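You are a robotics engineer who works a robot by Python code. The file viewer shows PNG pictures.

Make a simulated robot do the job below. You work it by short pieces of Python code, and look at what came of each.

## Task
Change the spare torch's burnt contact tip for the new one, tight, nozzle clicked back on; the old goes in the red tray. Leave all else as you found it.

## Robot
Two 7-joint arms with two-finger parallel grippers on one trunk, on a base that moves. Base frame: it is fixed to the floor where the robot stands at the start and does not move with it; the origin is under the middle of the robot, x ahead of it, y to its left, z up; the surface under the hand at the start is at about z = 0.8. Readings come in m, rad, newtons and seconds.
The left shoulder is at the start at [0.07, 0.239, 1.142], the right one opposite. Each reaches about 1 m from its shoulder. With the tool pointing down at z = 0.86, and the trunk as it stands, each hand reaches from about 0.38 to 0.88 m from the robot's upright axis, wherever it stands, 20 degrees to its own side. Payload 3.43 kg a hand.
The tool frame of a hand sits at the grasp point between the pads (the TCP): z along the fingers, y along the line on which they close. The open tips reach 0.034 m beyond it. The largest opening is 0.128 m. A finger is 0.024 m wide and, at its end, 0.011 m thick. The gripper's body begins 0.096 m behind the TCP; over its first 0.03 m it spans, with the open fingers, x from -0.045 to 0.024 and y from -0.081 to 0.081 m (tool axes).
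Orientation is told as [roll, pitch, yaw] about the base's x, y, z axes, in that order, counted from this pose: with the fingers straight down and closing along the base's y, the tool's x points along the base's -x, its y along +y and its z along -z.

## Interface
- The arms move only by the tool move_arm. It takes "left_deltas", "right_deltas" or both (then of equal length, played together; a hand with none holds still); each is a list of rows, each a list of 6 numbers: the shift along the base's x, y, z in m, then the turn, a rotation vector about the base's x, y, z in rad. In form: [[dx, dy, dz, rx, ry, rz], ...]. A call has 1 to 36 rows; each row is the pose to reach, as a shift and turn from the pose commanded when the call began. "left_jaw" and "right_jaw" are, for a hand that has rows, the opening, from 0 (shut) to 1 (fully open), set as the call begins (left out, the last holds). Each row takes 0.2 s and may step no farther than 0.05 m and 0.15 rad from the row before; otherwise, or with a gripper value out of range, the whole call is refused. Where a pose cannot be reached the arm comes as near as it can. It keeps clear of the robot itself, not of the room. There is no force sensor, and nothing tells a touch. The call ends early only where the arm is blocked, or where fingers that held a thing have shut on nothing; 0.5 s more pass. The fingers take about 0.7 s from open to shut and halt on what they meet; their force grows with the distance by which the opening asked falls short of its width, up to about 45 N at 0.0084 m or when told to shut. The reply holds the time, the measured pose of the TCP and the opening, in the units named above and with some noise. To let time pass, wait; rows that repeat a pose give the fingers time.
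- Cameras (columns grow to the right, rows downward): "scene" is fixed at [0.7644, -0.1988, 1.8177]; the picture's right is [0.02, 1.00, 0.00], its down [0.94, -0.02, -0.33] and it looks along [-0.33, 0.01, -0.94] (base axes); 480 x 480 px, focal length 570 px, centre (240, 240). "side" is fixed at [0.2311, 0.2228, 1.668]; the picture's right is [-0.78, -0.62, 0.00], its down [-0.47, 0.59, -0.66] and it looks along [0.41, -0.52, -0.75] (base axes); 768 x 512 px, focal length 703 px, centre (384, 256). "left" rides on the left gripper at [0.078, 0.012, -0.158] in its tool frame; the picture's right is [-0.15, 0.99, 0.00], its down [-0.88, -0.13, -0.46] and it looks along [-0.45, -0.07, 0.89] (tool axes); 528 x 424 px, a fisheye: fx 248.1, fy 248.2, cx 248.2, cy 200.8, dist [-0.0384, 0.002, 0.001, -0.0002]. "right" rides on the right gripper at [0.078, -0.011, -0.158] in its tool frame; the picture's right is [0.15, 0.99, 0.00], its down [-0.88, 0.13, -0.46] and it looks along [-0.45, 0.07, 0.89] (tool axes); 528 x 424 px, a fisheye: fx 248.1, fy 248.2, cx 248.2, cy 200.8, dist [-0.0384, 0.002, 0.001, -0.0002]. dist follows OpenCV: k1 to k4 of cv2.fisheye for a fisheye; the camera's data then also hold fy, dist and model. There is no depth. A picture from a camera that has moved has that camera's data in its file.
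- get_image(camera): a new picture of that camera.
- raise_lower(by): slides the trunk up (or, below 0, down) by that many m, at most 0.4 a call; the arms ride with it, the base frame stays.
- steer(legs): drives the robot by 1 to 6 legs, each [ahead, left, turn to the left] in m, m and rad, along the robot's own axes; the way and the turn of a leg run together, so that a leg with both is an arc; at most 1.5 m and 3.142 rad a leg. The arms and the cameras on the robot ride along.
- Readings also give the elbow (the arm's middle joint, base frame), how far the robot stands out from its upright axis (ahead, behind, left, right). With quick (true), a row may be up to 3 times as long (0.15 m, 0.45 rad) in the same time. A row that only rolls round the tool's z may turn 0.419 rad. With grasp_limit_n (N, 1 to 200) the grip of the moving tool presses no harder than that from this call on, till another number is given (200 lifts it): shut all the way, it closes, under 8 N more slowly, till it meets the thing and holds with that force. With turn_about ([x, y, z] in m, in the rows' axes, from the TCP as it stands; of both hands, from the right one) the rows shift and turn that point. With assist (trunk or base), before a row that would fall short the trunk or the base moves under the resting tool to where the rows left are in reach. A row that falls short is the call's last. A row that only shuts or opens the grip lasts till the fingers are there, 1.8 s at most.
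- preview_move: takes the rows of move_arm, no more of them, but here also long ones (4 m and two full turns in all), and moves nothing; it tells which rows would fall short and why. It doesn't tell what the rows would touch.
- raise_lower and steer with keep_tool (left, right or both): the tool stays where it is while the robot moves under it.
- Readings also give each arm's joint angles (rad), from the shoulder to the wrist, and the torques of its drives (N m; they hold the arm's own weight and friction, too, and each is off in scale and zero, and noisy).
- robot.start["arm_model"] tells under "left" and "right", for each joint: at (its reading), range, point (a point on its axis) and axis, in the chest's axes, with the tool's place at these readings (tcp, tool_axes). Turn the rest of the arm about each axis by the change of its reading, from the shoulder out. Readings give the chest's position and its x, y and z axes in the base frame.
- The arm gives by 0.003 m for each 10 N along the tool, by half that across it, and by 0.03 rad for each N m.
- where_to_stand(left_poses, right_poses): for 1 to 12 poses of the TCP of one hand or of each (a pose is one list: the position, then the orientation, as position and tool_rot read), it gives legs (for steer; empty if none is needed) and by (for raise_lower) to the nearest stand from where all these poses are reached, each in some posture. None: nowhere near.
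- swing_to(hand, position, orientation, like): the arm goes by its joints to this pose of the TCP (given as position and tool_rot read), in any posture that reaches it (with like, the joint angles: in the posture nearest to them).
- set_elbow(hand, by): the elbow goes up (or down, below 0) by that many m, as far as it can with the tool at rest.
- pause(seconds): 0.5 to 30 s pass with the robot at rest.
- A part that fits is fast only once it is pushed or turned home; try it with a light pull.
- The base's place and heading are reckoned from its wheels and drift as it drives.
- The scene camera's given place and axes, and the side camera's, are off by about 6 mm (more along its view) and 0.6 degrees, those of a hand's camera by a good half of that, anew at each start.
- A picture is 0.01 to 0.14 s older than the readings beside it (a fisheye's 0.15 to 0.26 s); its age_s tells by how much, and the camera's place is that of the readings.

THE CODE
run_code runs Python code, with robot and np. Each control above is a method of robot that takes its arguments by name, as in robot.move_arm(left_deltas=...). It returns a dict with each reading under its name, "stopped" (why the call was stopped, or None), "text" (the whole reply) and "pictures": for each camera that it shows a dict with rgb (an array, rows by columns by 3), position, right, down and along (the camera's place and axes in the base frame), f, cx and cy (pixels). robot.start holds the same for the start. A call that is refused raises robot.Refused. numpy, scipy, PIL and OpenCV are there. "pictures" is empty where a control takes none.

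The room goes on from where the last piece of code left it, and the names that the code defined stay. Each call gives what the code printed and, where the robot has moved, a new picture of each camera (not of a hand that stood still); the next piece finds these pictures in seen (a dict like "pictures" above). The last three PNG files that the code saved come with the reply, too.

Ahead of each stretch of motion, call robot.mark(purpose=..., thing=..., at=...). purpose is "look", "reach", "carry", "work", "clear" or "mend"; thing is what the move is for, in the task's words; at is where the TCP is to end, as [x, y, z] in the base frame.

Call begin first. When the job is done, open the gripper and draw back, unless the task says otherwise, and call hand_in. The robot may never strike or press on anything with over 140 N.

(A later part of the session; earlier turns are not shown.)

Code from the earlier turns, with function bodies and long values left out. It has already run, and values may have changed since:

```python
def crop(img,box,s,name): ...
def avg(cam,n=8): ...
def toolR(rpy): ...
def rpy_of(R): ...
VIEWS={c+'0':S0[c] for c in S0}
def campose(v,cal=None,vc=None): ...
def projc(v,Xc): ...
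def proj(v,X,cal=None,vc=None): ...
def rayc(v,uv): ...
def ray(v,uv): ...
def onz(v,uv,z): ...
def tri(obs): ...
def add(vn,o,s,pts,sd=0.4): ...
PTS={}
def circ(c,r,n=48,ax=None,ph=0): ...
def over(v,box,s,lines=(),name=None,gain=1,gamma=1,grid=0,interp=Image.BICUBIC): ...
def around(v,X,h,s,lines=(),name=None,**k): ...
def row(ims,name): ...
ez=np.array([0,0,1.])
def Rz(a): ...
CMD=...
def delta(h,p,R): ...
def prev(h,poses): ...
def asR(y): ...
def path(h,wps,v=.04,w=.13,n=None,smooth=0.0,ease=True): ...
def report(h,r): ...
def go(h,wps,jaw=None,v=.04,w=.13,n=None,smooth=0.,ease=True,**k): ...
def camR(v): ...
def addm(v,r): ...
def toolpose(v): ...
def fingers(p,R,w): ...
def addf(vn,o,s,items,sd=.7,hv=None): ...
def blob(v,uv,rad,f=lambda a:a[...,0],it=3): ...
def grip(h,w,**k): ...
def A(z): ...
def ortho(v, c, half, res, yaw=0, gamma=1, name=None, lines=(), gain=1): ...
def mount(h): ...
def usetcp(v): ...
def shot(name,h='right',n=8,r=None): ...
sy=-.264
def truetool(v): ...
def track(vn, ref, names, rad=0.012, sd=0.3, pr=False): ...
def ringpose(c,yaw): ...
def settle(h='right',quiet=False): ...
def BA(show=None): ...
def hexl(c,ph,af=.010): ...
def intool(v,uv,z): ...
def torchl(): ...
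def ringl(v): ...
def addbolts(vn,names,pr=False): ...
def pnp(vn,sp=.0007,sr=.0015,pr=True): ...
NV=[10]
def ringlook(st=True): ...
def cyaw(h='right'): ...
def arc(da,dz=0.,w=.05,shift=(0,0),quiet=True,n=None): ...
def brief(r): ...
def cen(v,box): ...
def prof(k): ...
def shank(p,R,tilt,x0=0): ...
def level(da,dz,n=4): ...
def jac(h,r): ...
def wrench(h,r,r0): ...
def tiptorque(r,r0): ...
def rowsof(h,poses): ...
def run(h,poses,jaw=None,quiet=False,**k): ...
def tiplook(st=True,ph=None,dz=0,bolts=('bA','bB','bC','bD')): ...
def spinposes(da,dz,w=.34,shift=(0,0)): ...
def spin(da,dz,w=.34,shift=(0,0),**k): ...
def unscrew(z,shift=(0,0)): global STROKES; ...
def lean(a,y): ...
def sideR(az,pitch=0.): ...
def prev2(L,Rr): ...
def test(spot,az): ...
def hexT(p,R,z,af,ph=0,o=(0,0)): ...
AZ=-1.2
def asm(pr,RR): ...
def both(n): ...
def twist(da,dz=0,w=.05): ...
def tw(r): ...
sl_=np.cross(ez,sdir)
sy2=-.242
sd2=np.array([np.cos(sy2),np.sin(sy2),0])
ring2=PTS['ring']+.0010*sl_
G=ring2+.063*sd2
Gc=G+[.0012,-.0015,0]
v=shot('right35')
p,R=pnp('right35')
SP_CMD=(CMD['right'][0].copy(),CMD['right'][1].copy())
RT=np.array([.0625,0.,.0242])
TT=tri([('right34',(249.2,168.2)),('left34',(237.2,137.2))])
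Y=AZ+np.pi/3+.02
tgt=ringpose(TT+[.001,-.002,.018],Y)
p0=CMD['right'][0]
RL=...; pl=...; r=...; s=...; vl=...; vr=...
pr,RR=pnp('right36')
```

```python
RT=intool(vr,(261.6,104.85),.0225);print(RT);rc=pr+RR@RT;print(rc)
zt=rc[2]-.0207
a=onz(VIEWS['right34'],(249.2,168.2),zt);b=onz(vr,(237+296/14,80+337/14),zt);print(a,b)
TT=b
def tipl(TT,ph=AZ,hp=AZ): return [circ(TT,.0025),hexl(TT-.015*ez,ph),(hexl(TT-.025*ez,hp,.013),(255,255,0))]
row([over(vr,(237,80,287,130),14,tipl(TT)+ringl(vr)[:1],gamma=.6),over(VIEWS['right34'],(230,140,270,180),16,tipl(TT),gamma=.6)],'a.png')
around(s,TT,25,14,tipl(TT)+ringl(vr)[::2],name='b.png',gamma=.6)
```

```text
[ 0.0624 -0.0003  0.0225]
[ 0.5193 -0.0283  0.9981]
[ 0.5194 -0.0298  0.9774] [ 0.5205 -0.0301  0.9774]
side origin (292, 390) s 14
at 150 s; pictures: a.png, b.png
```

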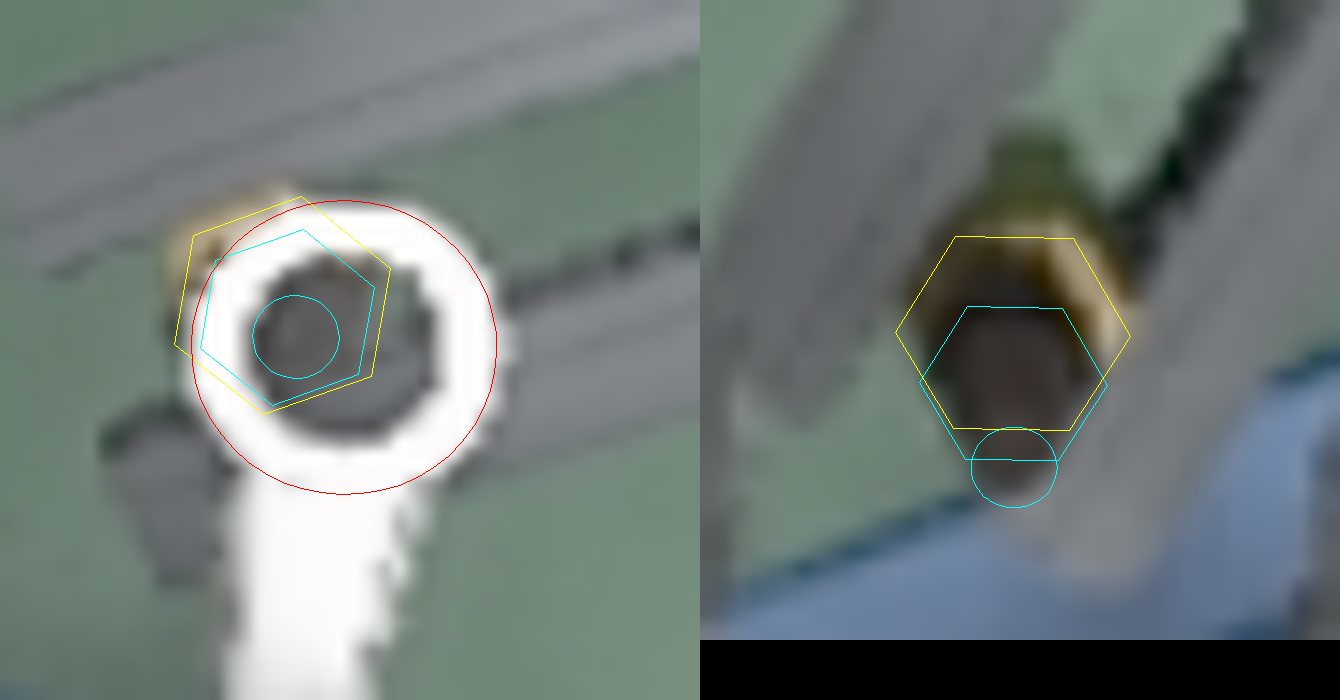

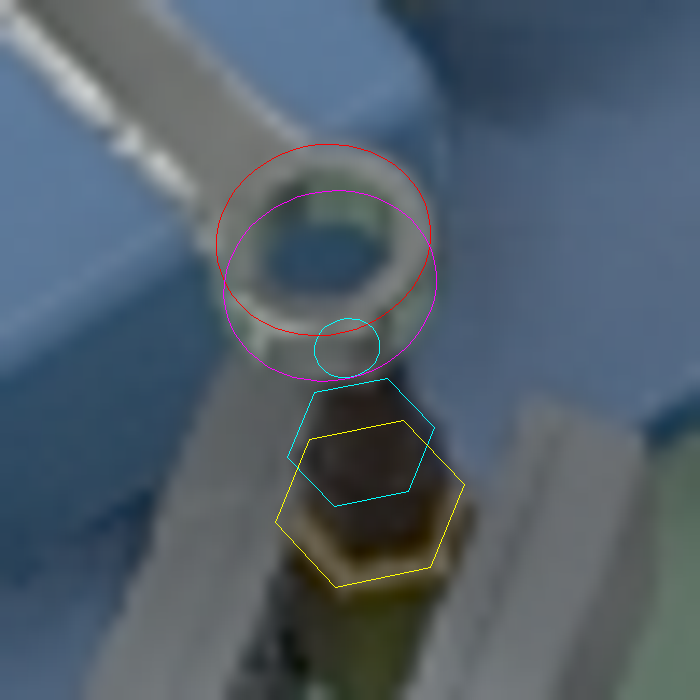

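```python
TT=np.array([.5200,-.0307,.9774])
robot.mark(purpose='reach',thing='burnt contact tip',at=ringpose(TT-[0,0,.015],-.145)[0].tolist())
p,R=CMD['right'];c=p+R@RT;Q=asR(-.147)
run('right',[(c+[.0007*a,-.0023*a,-z]-Q@RT,Q) for a,z in((.6,.004),(1,.010),(1,.017),(1,.023),(1,.0265))],quiet=True)
def look2(st=True):
    if st: settle(quiet=True)
    tw(LAST);n=NV[0]=NV[0]+1
    vl=shot('left%d'%n,'left');vr=shot('right%d'%n);s=VIEWS['side%d'%n]=avg('side',3)
    u=proj(vr,PTS['bA']).astype(int)
    if 8<u[0]<520 and 8<u[1]<410 and vr['rgbf'][u[1],u[0]].min()>100: addbolts('right%d'%n,['bA']);pnp('right%d'%n,pr=False)
    p,R=truetool(vr);print('ring',p+R@RT)
    row([over(vr,(242,84,282,124),12,ringl(vr)[:1],gamma=.6),over(vl,(218,130,268,180),10,gamma=.6),over(s,(300,405,336,441),13,gamma=.6)],'a.png')
NV[0]=36;look2()
```

```text
yaw -0.147 r [-1.2  1.5 -0. ] [-0. -2. -0.] 0.0098 l [-1.5  0.1  1.8] [-3. -2. -1.] 0.0122 tau7 -0.04 L [8.05, -0.05, -0.61, 0.13] None
ring [ 0.52   -0.0324  0.9725]
at 152 s; pictures: scene, right, side, a.png
```

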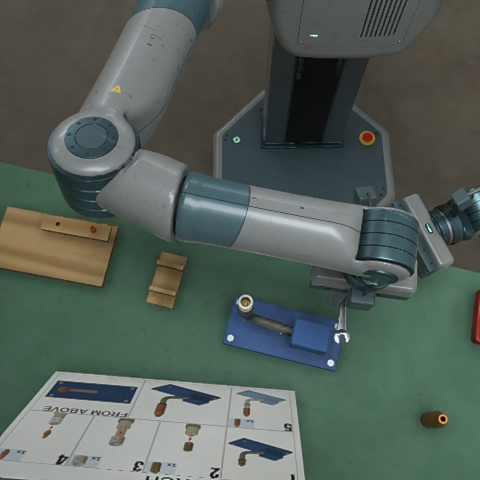

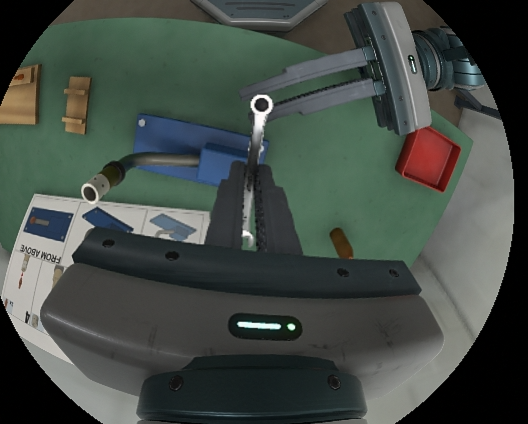

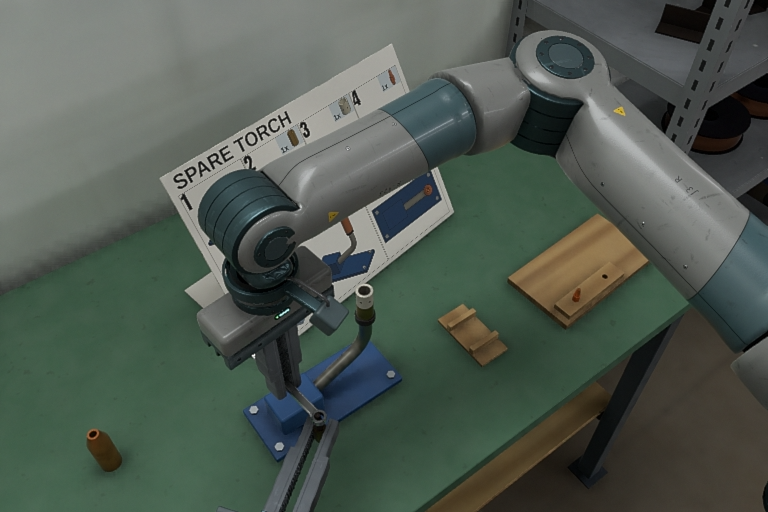

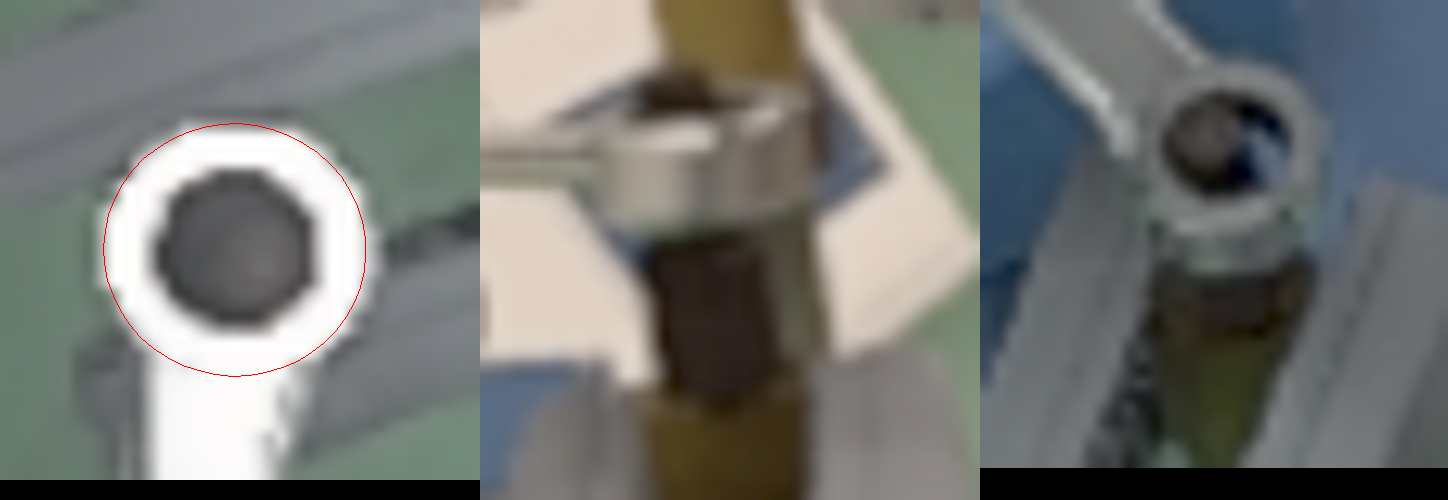

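```python
arc(0,-.002,shift=(.0006,.0015),n=2);look2()
```

```text
yaw -0.147 ring err [-0.6  1.2  0.7] tcp err(tool) [ 0.8  1.1 -0.9] mrad [-0. -2. -0.] w 0.0098 tau [31.21, -0.87, 9.87, -0.5, -0.21, -0.24, -0.05]
yaw -0.147 r [-0.3  2.5 -0.1] [-0. -2. -0.] 0.0098 l [-1.5  0.1  1.8] [-2. -2.  1.] 0.0122 tau7 -0.07 L [8.68, 0.05, -0.87, 0.11] None
ring [ 0.5206 -0.0305  0.9707]
at 153 s; pictures: scene, side, a.png
```

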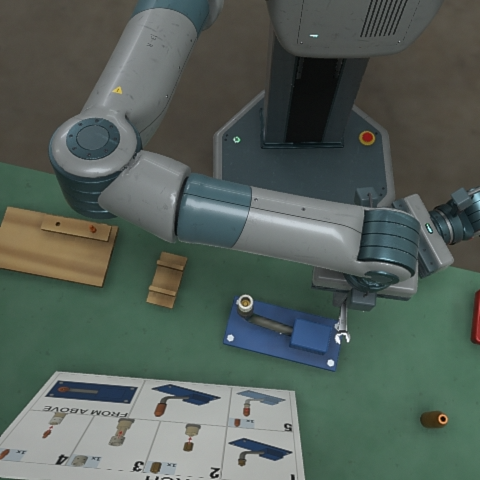

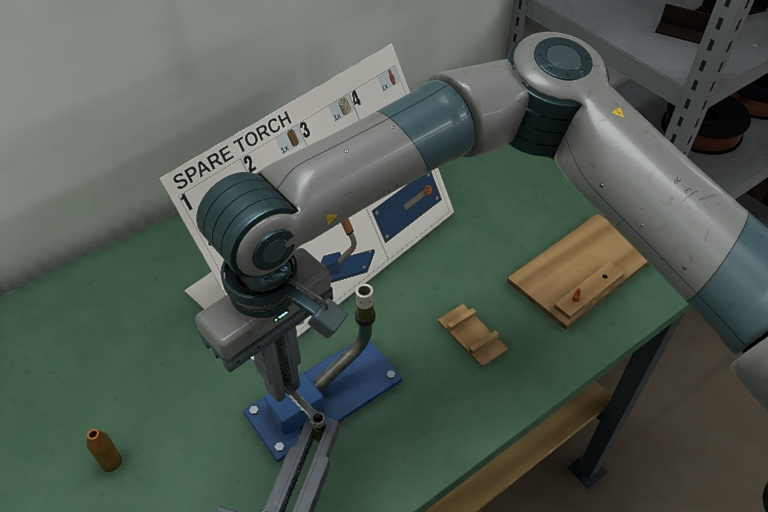

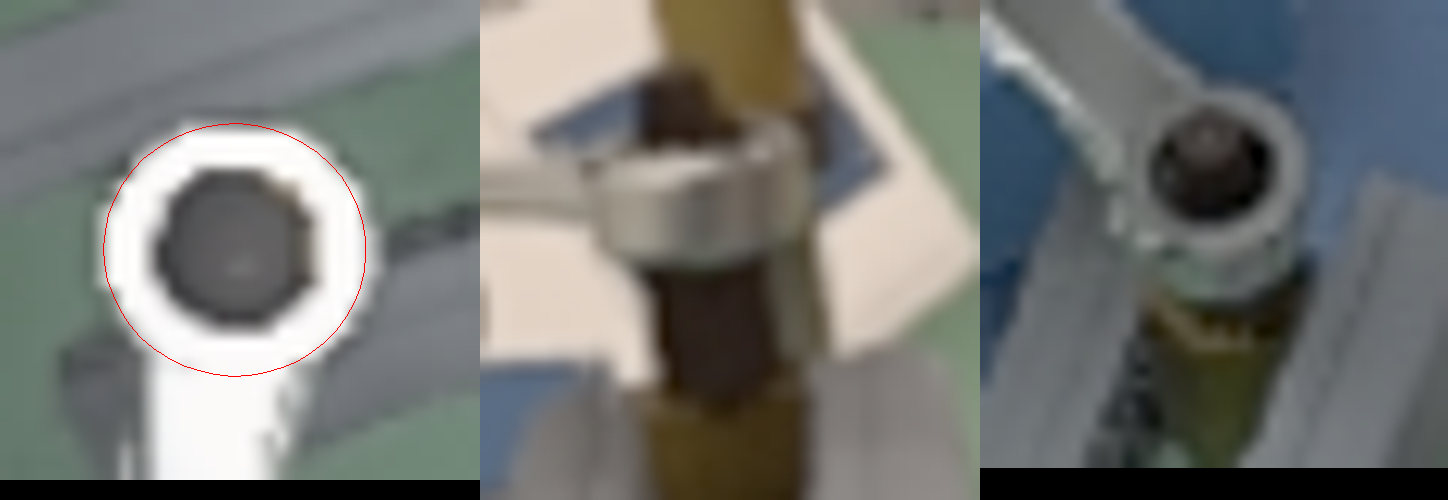

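```python
def wiggle(dz,shift=(0,0),rad0=.0006,N=10,turns=2):
    p,R=CMD['right'];rows=[]
    for i in range(1,N+1):
        t=i/N;rad=rad0*np.sin(np.pi*t)**.6 if i<N else 0;a=2*np.pi*turns*t;k=min(1,3*t)
        rows.append((p+[rad*np.cos(a)+shift[0]*k,rad*np.sin(a)+shift[1]*k,dz*min(1,1.6*t)],R))
    return brief(run('right',rows,quiet=True))
wiggle(-.004,(.0003,-.0001));look2()
```

```text
yaw -0.147 ring err [-0.4  1.9 -0.3] tcp err(tool) [0.7 1.8 0.3] mrad [0. 0. 0.] w 0.0098 tau [31.73, -1.13, 9.98, -0.76, -0.23, -0.18, -0.1]
yaw -0.147 r [-0.5  2.3 -0.3] [-2.  0.  2.] 0.0098 l [-1.4  0.3  1.8] [-4. -2.  1.] 0.0122 tau7 -0.07 L [9.9, 0.18, -0.82, 0.13] None
ring [ 0.521  -0.0305  0.9664]
at 156 s; pictures: scene, right, left, side, a.png
```

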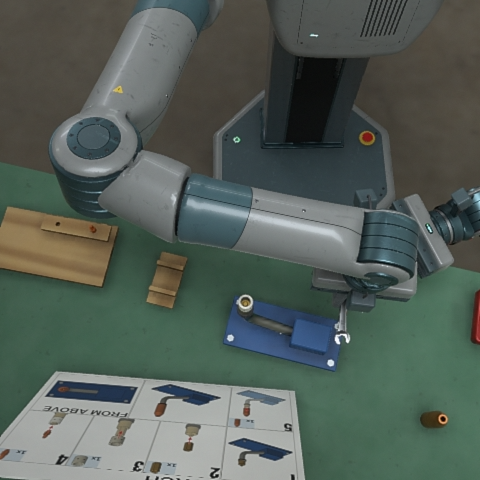

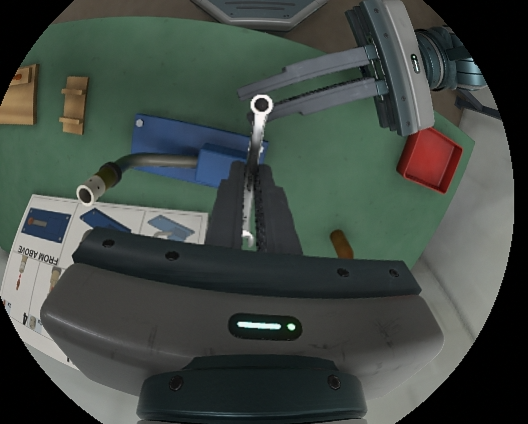

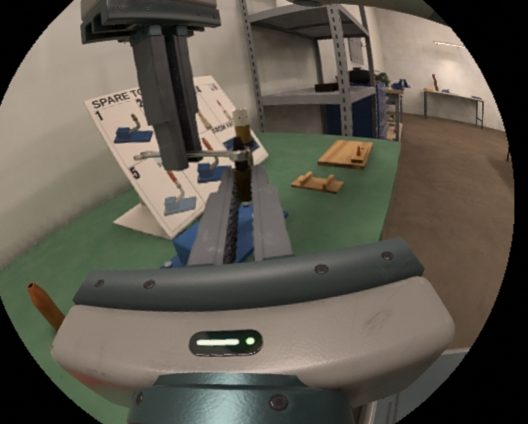

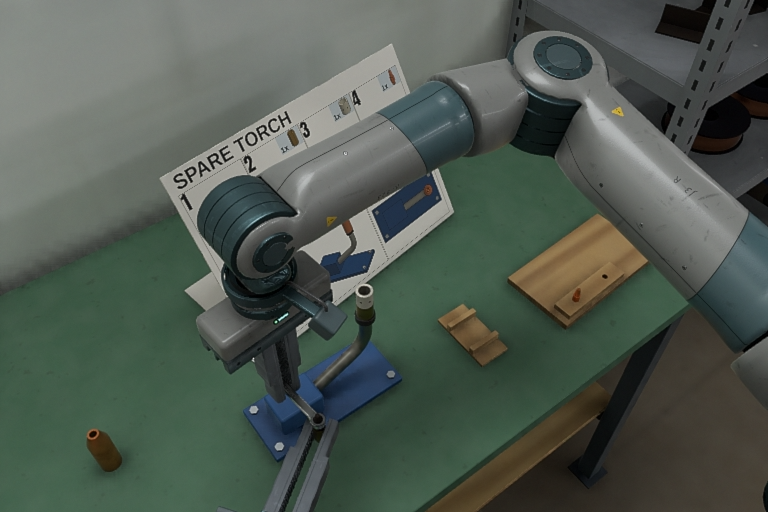

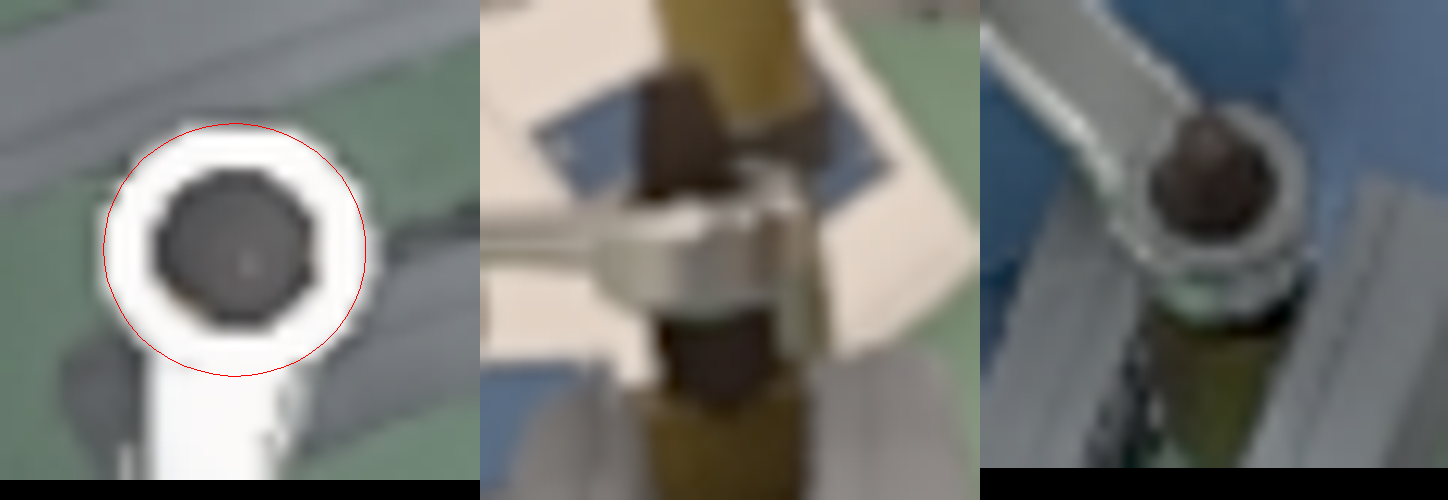

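```python
e,er,r=arc(0,-.004,n=2);base=[r,VIEWS['right39']['r']]
if e[2]<.0015:
    robot.mark(purpose='work',thing='burnt contact tip',at=ringpose(TT-[0,0,.015],.7)[0].tolist())
    for i in range(6):
        e,er,r=arc(.06,w=.03);T=tiptorque(r,base);tw(r)
        if abs(T)>1.5 or r['right_gripper_width']>.0115 or r['left_gripper_width']>.0131 or r['stopped']: break
look2(False)
```

```text
yaw -0.147 ring err [-0.2  1.3  0.9] tcp err(tool) [ 0.4  1.4 -0.9] mrad [0. 0. 2.] w 0.0098 tau [31.36, -0.34, 9.87, -0.35, -0.34, -0.42, 0.03]
yaw -0.087 ring err [-1.1  0.9  0.2] tcp err(tool) [1.1 0.6 0. ] mrad [-3.  4. -4.] w 0.0098 tau [31.49, -0.81, 10.61, -0.61, 0.11, -0.71, -0.21]
   F tool [-0.4  0.3 -0.6] Mz 0.19  tip torque 0.21
yaw -0.087 r [-1.   0.7 -0. ] [-3.  4. -4.] 0.0098 l [-0.8  0.4  0.7] [-1. -4.  5.] 0.0122 tau7 -0.21 L [8.49, 0.05, -0.67, 0.44] None
yaw -0.027 ring err [ 0.1  2.7 -0.1] tcp err(tool) [-0.1  2.6  0.1] mrad [-1.  1. -3.] w 0.0099 tau [32.07, -0.49, 11.08, -0.18, 0.19, -0.42, -0.49]
   F tool [ 0.7 -1.3 -2.2] Mz 0.47  tip torque 0.39
yaw -0.027 r [ 0.2  2.6 -0.1] [-1.  1. -3.] 0.0099 l [-0.3  0.6  0.7] [-1. -1.  9.] 0.0122 tau7 -0.49 L [7.62, 0.07, -0.3, 0.18] None
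yaw 0.033 ring err [-0.3  1.6 -0.6] tcp err(tool) [0.4 1.  0.3] mrad [-1. -4. -9.] w 0.0099 tau [31.37, -1.57, 10.81, -0.16, 0.25, -0.12, -0.6]
   F tool [-0.6  0.9 -1.9] Mz 0.58  tip torque 0.64
yaw 0.033 r [-0.4  1.  -0.3] [-1. -4. -9.] 0.0099 l [0.3 0.8 0.1] [-0. -1. 10.] 0.0123 tau7 -0.6 L [7.96, 0.22, -0.64, 0.29] None
yaw 0.093 ring err [-1.2  2.2  0.5] tcp err(tool) [ 1.1  2.  -0.7] mrad [ 2. -2. -5.] w 0.0099 tau [32.77, -1.56, 10.7, 0.24, 0.65, -0.09, -0.53]
   F tool [ 1.2  0.5 -2.9] Mz 0.51  tip torque 0.54
yaw 0.093 r [-1.3  1.9  0.7] [ 2. -2. -5.] 0.0099 l [0.  0.6 0.6] [-0. -2. 13.] 0.0123 tau7 -0.53 L [6.43, 0.2, -0.59, 0.34] None
yaw 0.153 ring err [-1.4  2.1 -0.2] tcp err(tool) [ 1.1  1.8 -0.1] mrad [ 4. -4. -7.] w 0.0099 tau [31.32, -1.55, 10.54, 0.09, 0.57, -0.16, -0.45]
   F tool [ 0.6  0.8 -1.5] Mz 0.43  tip torque 0.48
yaw 0.153 r [-1.4  1.6  0.1] [ 4. -4. -7.] 0.0099 l [-1.1  1.1  0.5] [-1. -2. 10.] 0.0123 tau7 -0.45 L [8.28, 0.04, -0.5, 0.23] None
yaw 0.213 ring err [-1.3  2.6 -0.2] tcp err(tool) [ 0.9  2.5 -0.2] mrad [-4. -7. -7.] w 0.0099 tau [31.55, -1.59, 10.84, 0.07, 0.35, -0.29, -0.34]
   F tool [ 0.9  1.1 -1.7] Mz 0.32  tip torque 0.38
yaw 0.213 r [-1.4  2.3  0.2] [-4. -7. -7.] 0.0099 l [-1.   1.   0.5] [-4. -3.  8.] 0.0123 tau7 -0.34 L [8.08, 0.23, -0.63, 0.15] None
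yaw 0.213 r [-1.4  2.3  0.2] [-4. -7. -7.] 0.0099 l [-1.   1.   0.5] [-4. -3.  8.] 0.0123 tau7 -0.34 L [8.08, 0.23, -0.63, 0.15] None
ring [ 0.5195 -0.0302  0.9626]
at 163 s; pictures: scene, right, left, side, a.png
```

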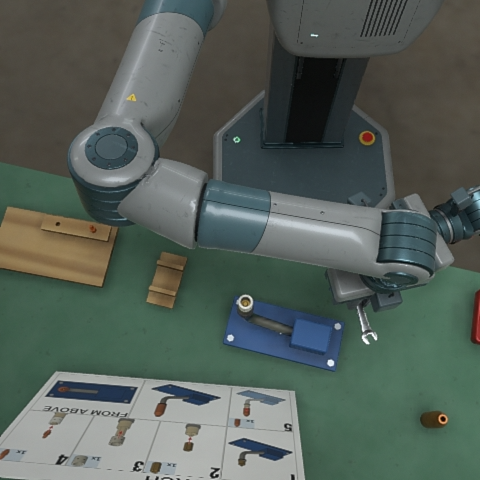

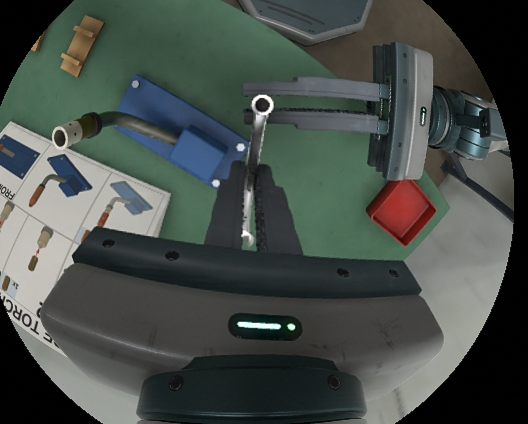

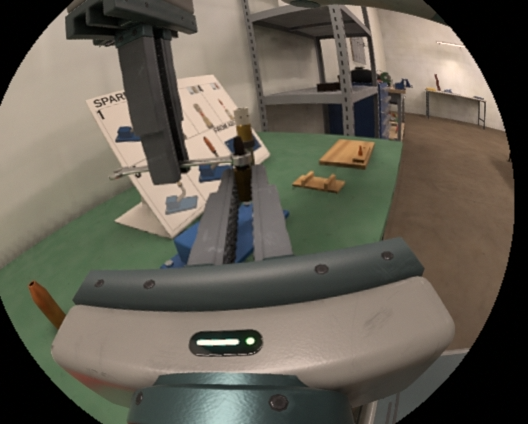

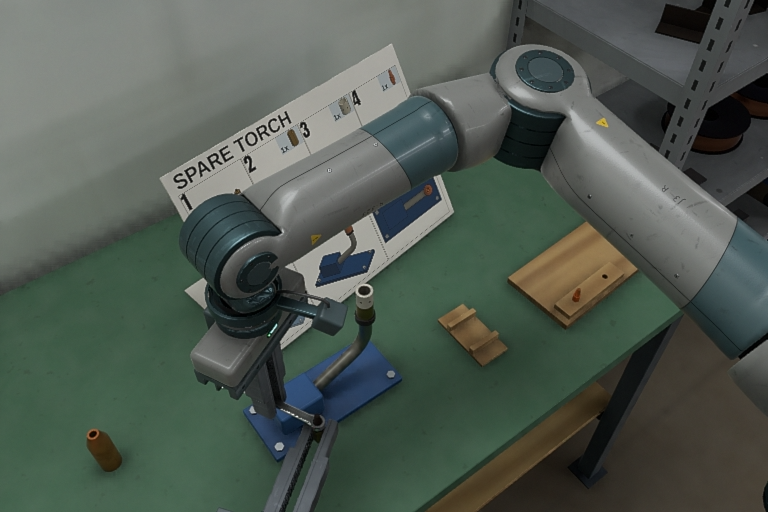

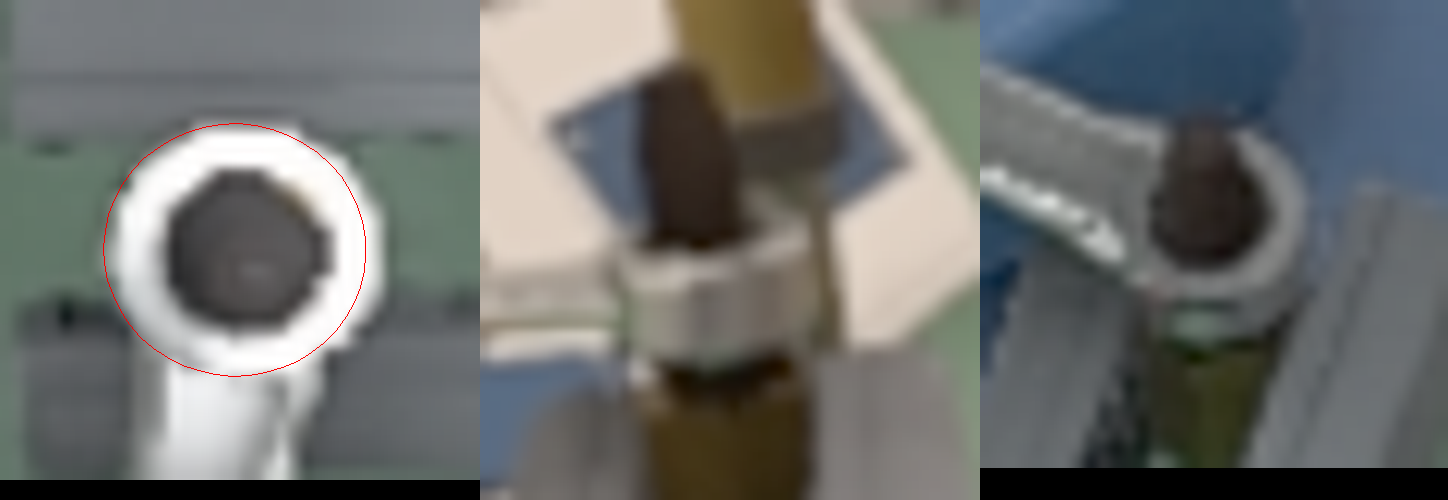

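```python
for da in(.15,.35):
    e,er,r=arc(da,w=.05);T=tiptorque(r,base);tw(r)
    if abs(T)>1.0 or r['left_gripper_width']>.0131 or r['stopped']: break
look2()
```

```text
yaw 0.363 ring err [-1.   2.9  0.1] tcp err(tool) [-0.1  2.9 -0.2] mrad [-1. -1. -4.] w 0.0094 tau [31.41, -1.36, 10.49, -0.16, 0.33, -0.14, -0.11]
   F tool [ 0.6  1.1 -1.3] Mz 0.09  tip torque 0.15
yaw 0.363 r [-1.   2.7  0.2] [-1. -1. -4.] 0.0094 l [-1.1  0.6  0.6] [-2. -1.  4.] 0.0123 tau7 -0.11 L [7.67, 0.12, -0.83, 0.16] None
yaw 0.713 ring err [-0.3  1.3 -1.5] tcp err(tool) [-0.7  1.2  1.5] mrad [-1.  1. -0.] w 0.0094 tau [31.7, -0.33, 10.6, -0.78, -0.21, -0.63, -0.07]
   F tool [ 0.  -0.6 -0.6] Mz 0.05  tip torque 0.01
yaw 0.713 r [-0.2  1.3 -1.5] [-1.  1. -0.] 0.0094 l [-1.   0.7  0.7] [-5.  1.  3.] 0.0123 tau7 -0.07 L [8.98, 0.06, -0.58, 0.23] None
yaw 0.713 r [-0.2  1.2 -1.4] [-1.  1. -0.] 0.0094 l [-1.   0.6  0.8] [-4.  0.  4.] 0.0123 tau7 0.05 L [9.99, 0.18, -0.76, 0.14] None
ring [ 0.5212 -0.0316  0.9614]
at 166 s; pictures: scene, right, left, side, a.png
```

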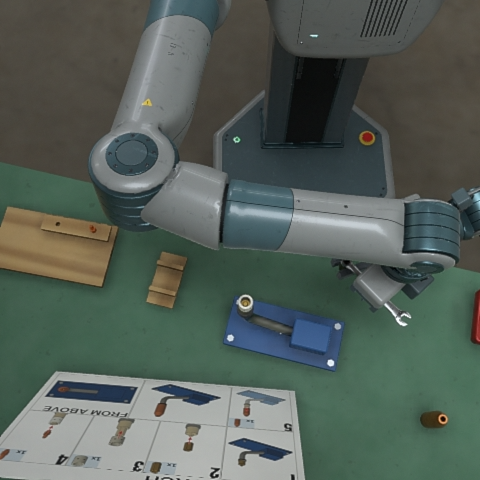

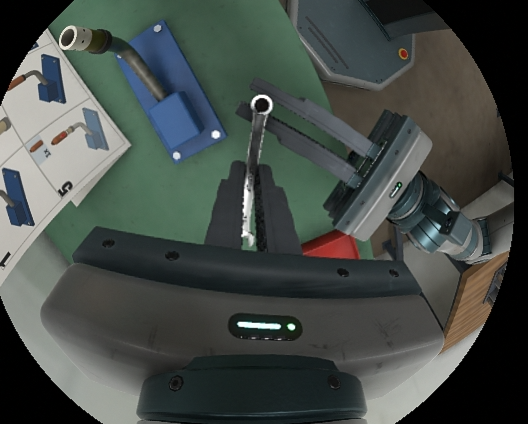

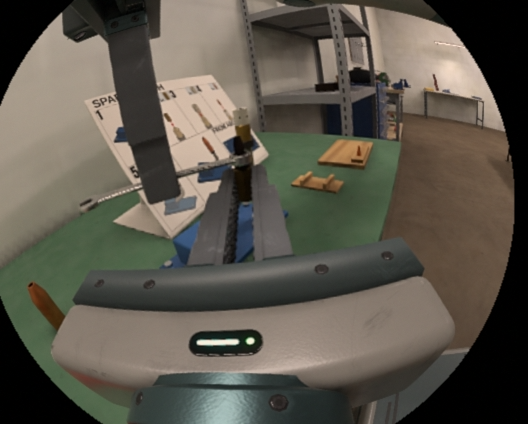

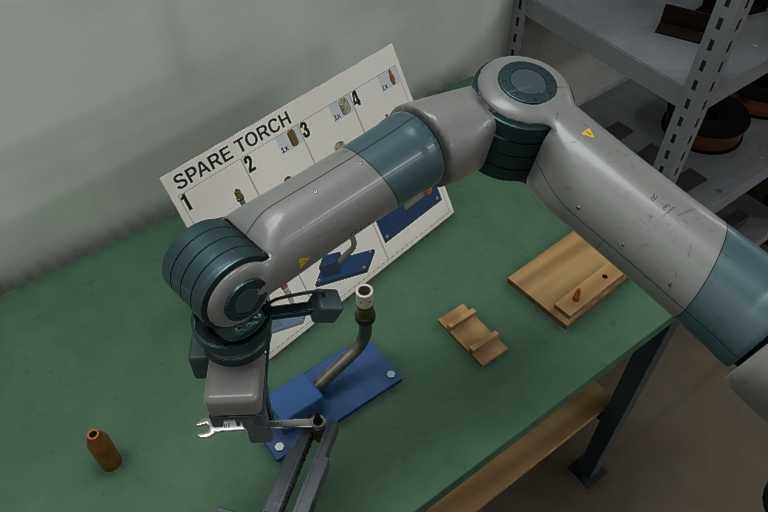

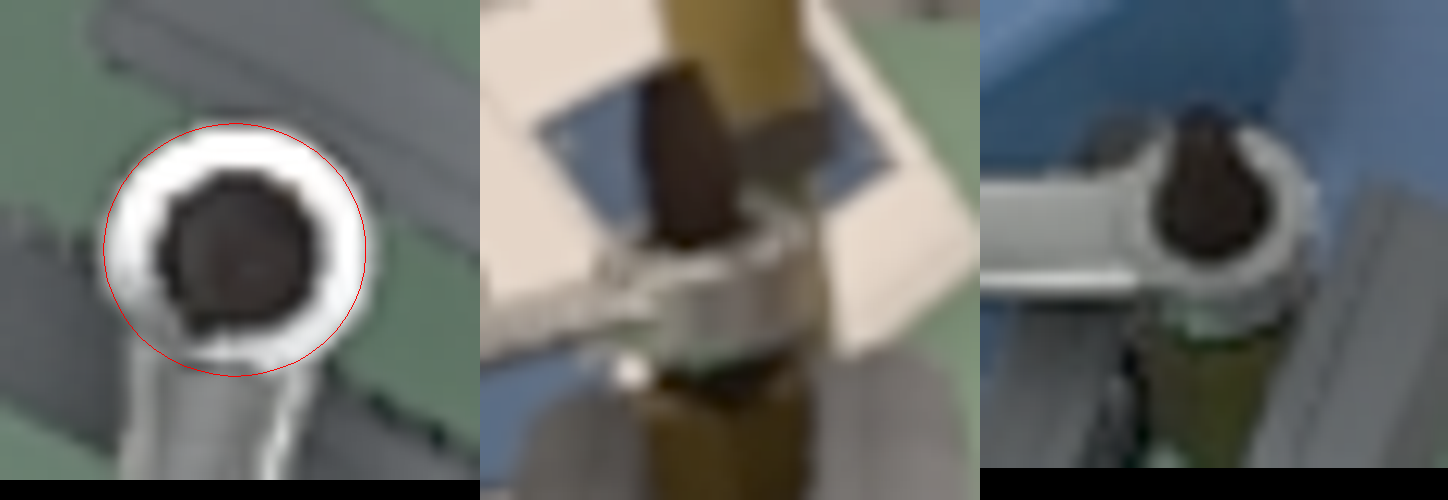

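```python
robot.mark(purpose='carry',thing='spanner',at=SP_CMD[0].tolist())
p,R=CMD['right']
r=run('right',[(p+[0,0,z],R) for z in(.002,.006,.012,.022,.038)],quiet=True);brief(r);tw(r)
vl=shot('left42','left');vr=shot('right42');NV[0]=42
row([over(VIEWS['right%d'%k],(230,85,280,255),5) for k in(36,42)]+[over(vl,(50,70,280,210),4,gamma=.7)],'a.png')
pr,RR=truetool(VIEWS['right41']);over(VIEWS['left41'],(70,130,270,230),6,shank(pr-[0,0,-.0025],RR,0)[:2],name='b.png',gamma=.7)
```

```text
yaw 0.713 ring err [0.3 2.7 0.2] tcp err(tool) [-2.   1.9 -0.2] mrad [ 0.  0. -0.] w 0.0094 tau [32.3, -0.74, 10.23, -0.9, -0.04, 0.06, -0.13]
yaw 0.713 r [0.3 2.7 0.2] [ 0.  0. -0.] 0.0094 l [-2.  -0.8  0.2] [0. 0. 2.] 0.0123 tau7 -0.13 L [8.54, 0.08, -0.84, 0.12] None
at 168 s; pictures: scene, right, left, side, a.png, b.png
```

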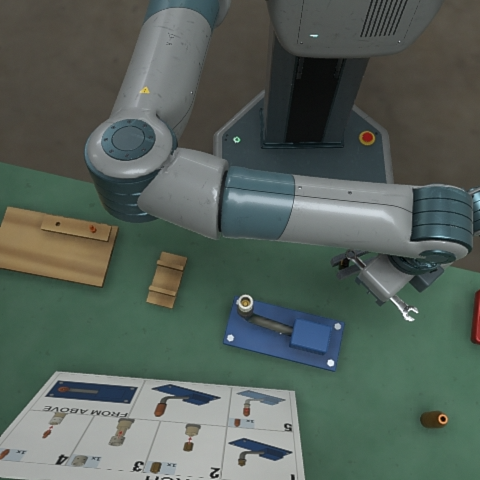

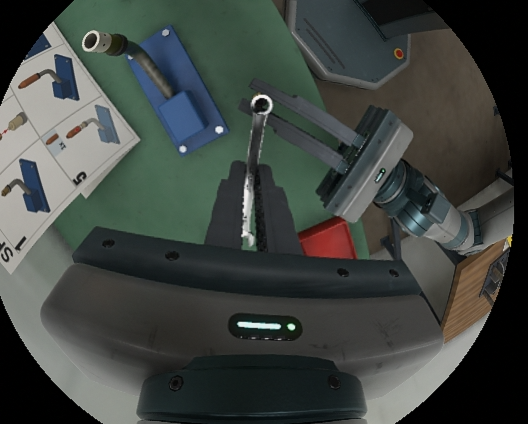

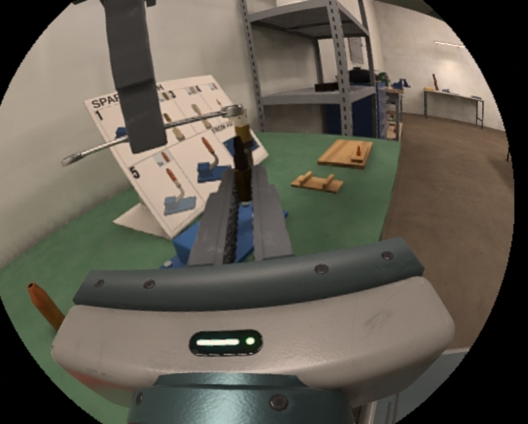

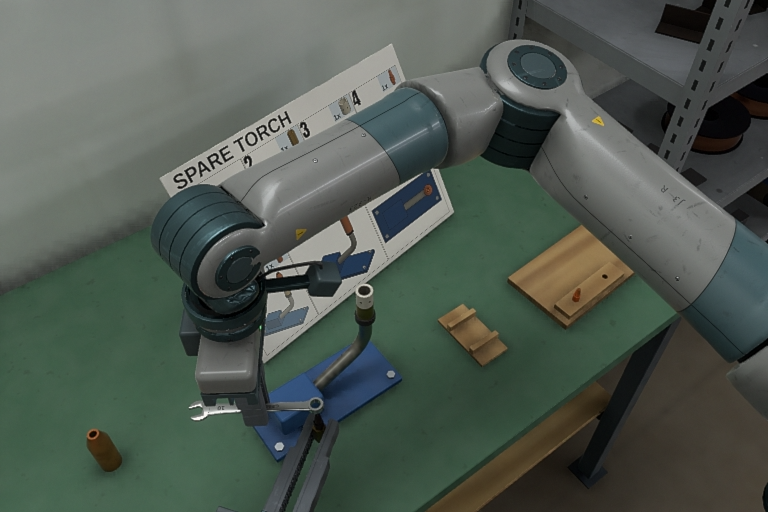

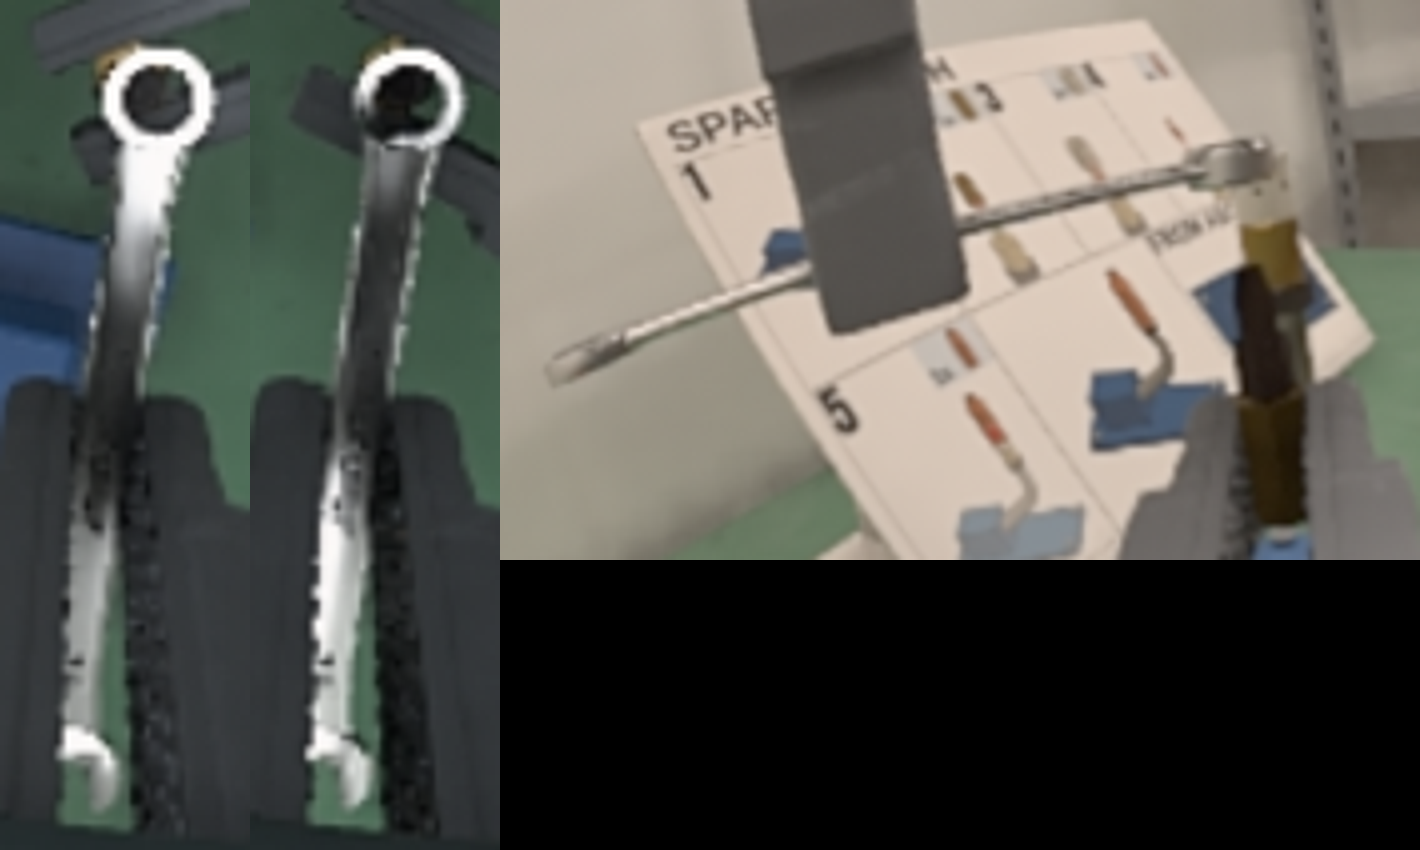

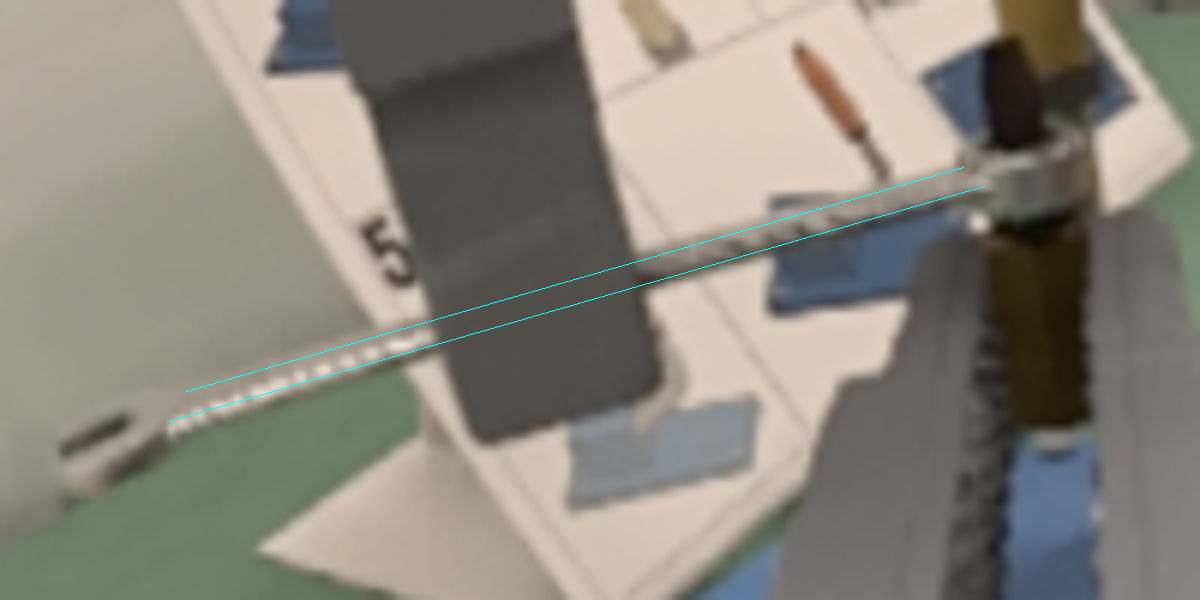

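```python
pp=SP_CMD[0]+[-.0003,.0003,.0004]
r=go('right',[((.56,-.04,1.055),.55),((.512,-.305,1.05),-.15),(pp+[0,0,.12],SP_CMD[1]),(pp,SP_CMD[1])],smooth=.6,v=.036)
if abs(np.array(r['right_position'])-pp).max()<.005:
    robot.mark(purpose='clear',thing='spanner',at=(pp+[0,0,.04]).tolist())
    r=grip('right',.03)
    r=go('right',[(CMD['right'][0]+[0,0,.04],sy2)],v=.03,quiet=True)
    Y0=.66-4*np.pi/3;TT=np.array([.5203,-.0310,.977])
    hov=np.array([TT[0]+.0007,TT[1]-.0022,1.025])
    P=path('right',[((.49,-.29,1.0),sy),((.50,-.10,1.05),sy),(hov,sy)],n=24,smooth=.8)
    wt=np.ones(24);wt[0]=wt[-1]=.5;ya=sy2+(Y0-sy2)*np.cumsum(wt)/wt.sum()
    poses=[(p,asR(y)) for (p,_),y in zip(P,ya)]
    t=robot.preview_move(right_deltas=rowsof('right',poses))['text'];print(t)
    if t.startswith('every'):
        robot.mark(purpose='reach',thing='burnt contact tip',at=[TT[0],TT[1],.989])
        r=run('right',poses,jaw=.026);settle();tw(LAST)
        vl,vr,pl,RL,pr,RR=both(43);NV[0]=43
        row([over(vl,(200,90,280,190),8,gamma=.6),around(vr,TT-.015*ez,25,14,tipl(TT,.66),gamma=.6)],'a.png')
```

```text
right t 171.7 stop None pos [0.5043, -0.3378, 0.8423] rot [0.0, -0.001, -0.243] err mm [-0.5  0.  -0.3] mrad [-0. -1. -1.] w 0.0094 
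   q [1.59, 1.08, -1.778, 2.1, -1.665, 1.401, -1.873] tau [21.56, -0.36, 9.05, 1.24, -0.16, -0.18, -0.11] chest [0.0033, -0.0005, 1.1426]
right t 173.0 stop None pos [0.5042, -0.3359, 0.842] rot [0.0, -0.001, -0.243] err mm [-0.6  1.9 -0.6] mrad [-0. -1. -1.] w 0.0296 
   q [1.588, 1.077, -1.777, 2.096, -1.665, 1.401, -1.873] tau [21.84, -1.05, 9.25, 0.89, -0.1, -0.05, -0.01] chest [0.0032, -0.0004, 1.1426]
every row is in reach
right t 180.3 stop None pos [0.5212, -0.032, 1.0258] rot [0.0, 0.001, 2.753] err mm [0.2 1.2 0.8] mrad [-0. -1. -1.] w 0.0255 
   q [2.039, 0.351, -1.831, 1.892, -1.182, 1.36, 1.829] tau [28.94, -0.22, 9.11, -1.37, -0.14, -0.04, -0.09] chest [0.0042, 0.0003, 1.1426]
right t 180.8 stop None pos [0.5212, -0.0322, 1.0259] rot [0.0, 0.001, 2.753] err mm [0.2 1.  0.9] mrad [-0. -1. -1.] w 0.0255 
   q [2.039, 0.351, -1.831, 1.892, -1.182, 1.36, 1.829] tau [29.17, -0.34, 9.0, -1.75, -0.13, -0.19, -0.1] chest [0.0042, 0.0004, 1.1426]
yaw 2.754 r [0.2 1.  0.9] [-0. -1. -1.] 0.0255 l [-0.6 -1.   0.8] [-3. -1.  2.] 0.0123 tau7 -0.1 L [9.22, -0.1, -0.73, 0.18] None
right axis in left tool [0.0518 0.0006 0.0199] [-1.     -0.0008 -0.0021]
right origin (224, 141) s 14
at 181 s; pictures: scene, right, side, a.png
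```

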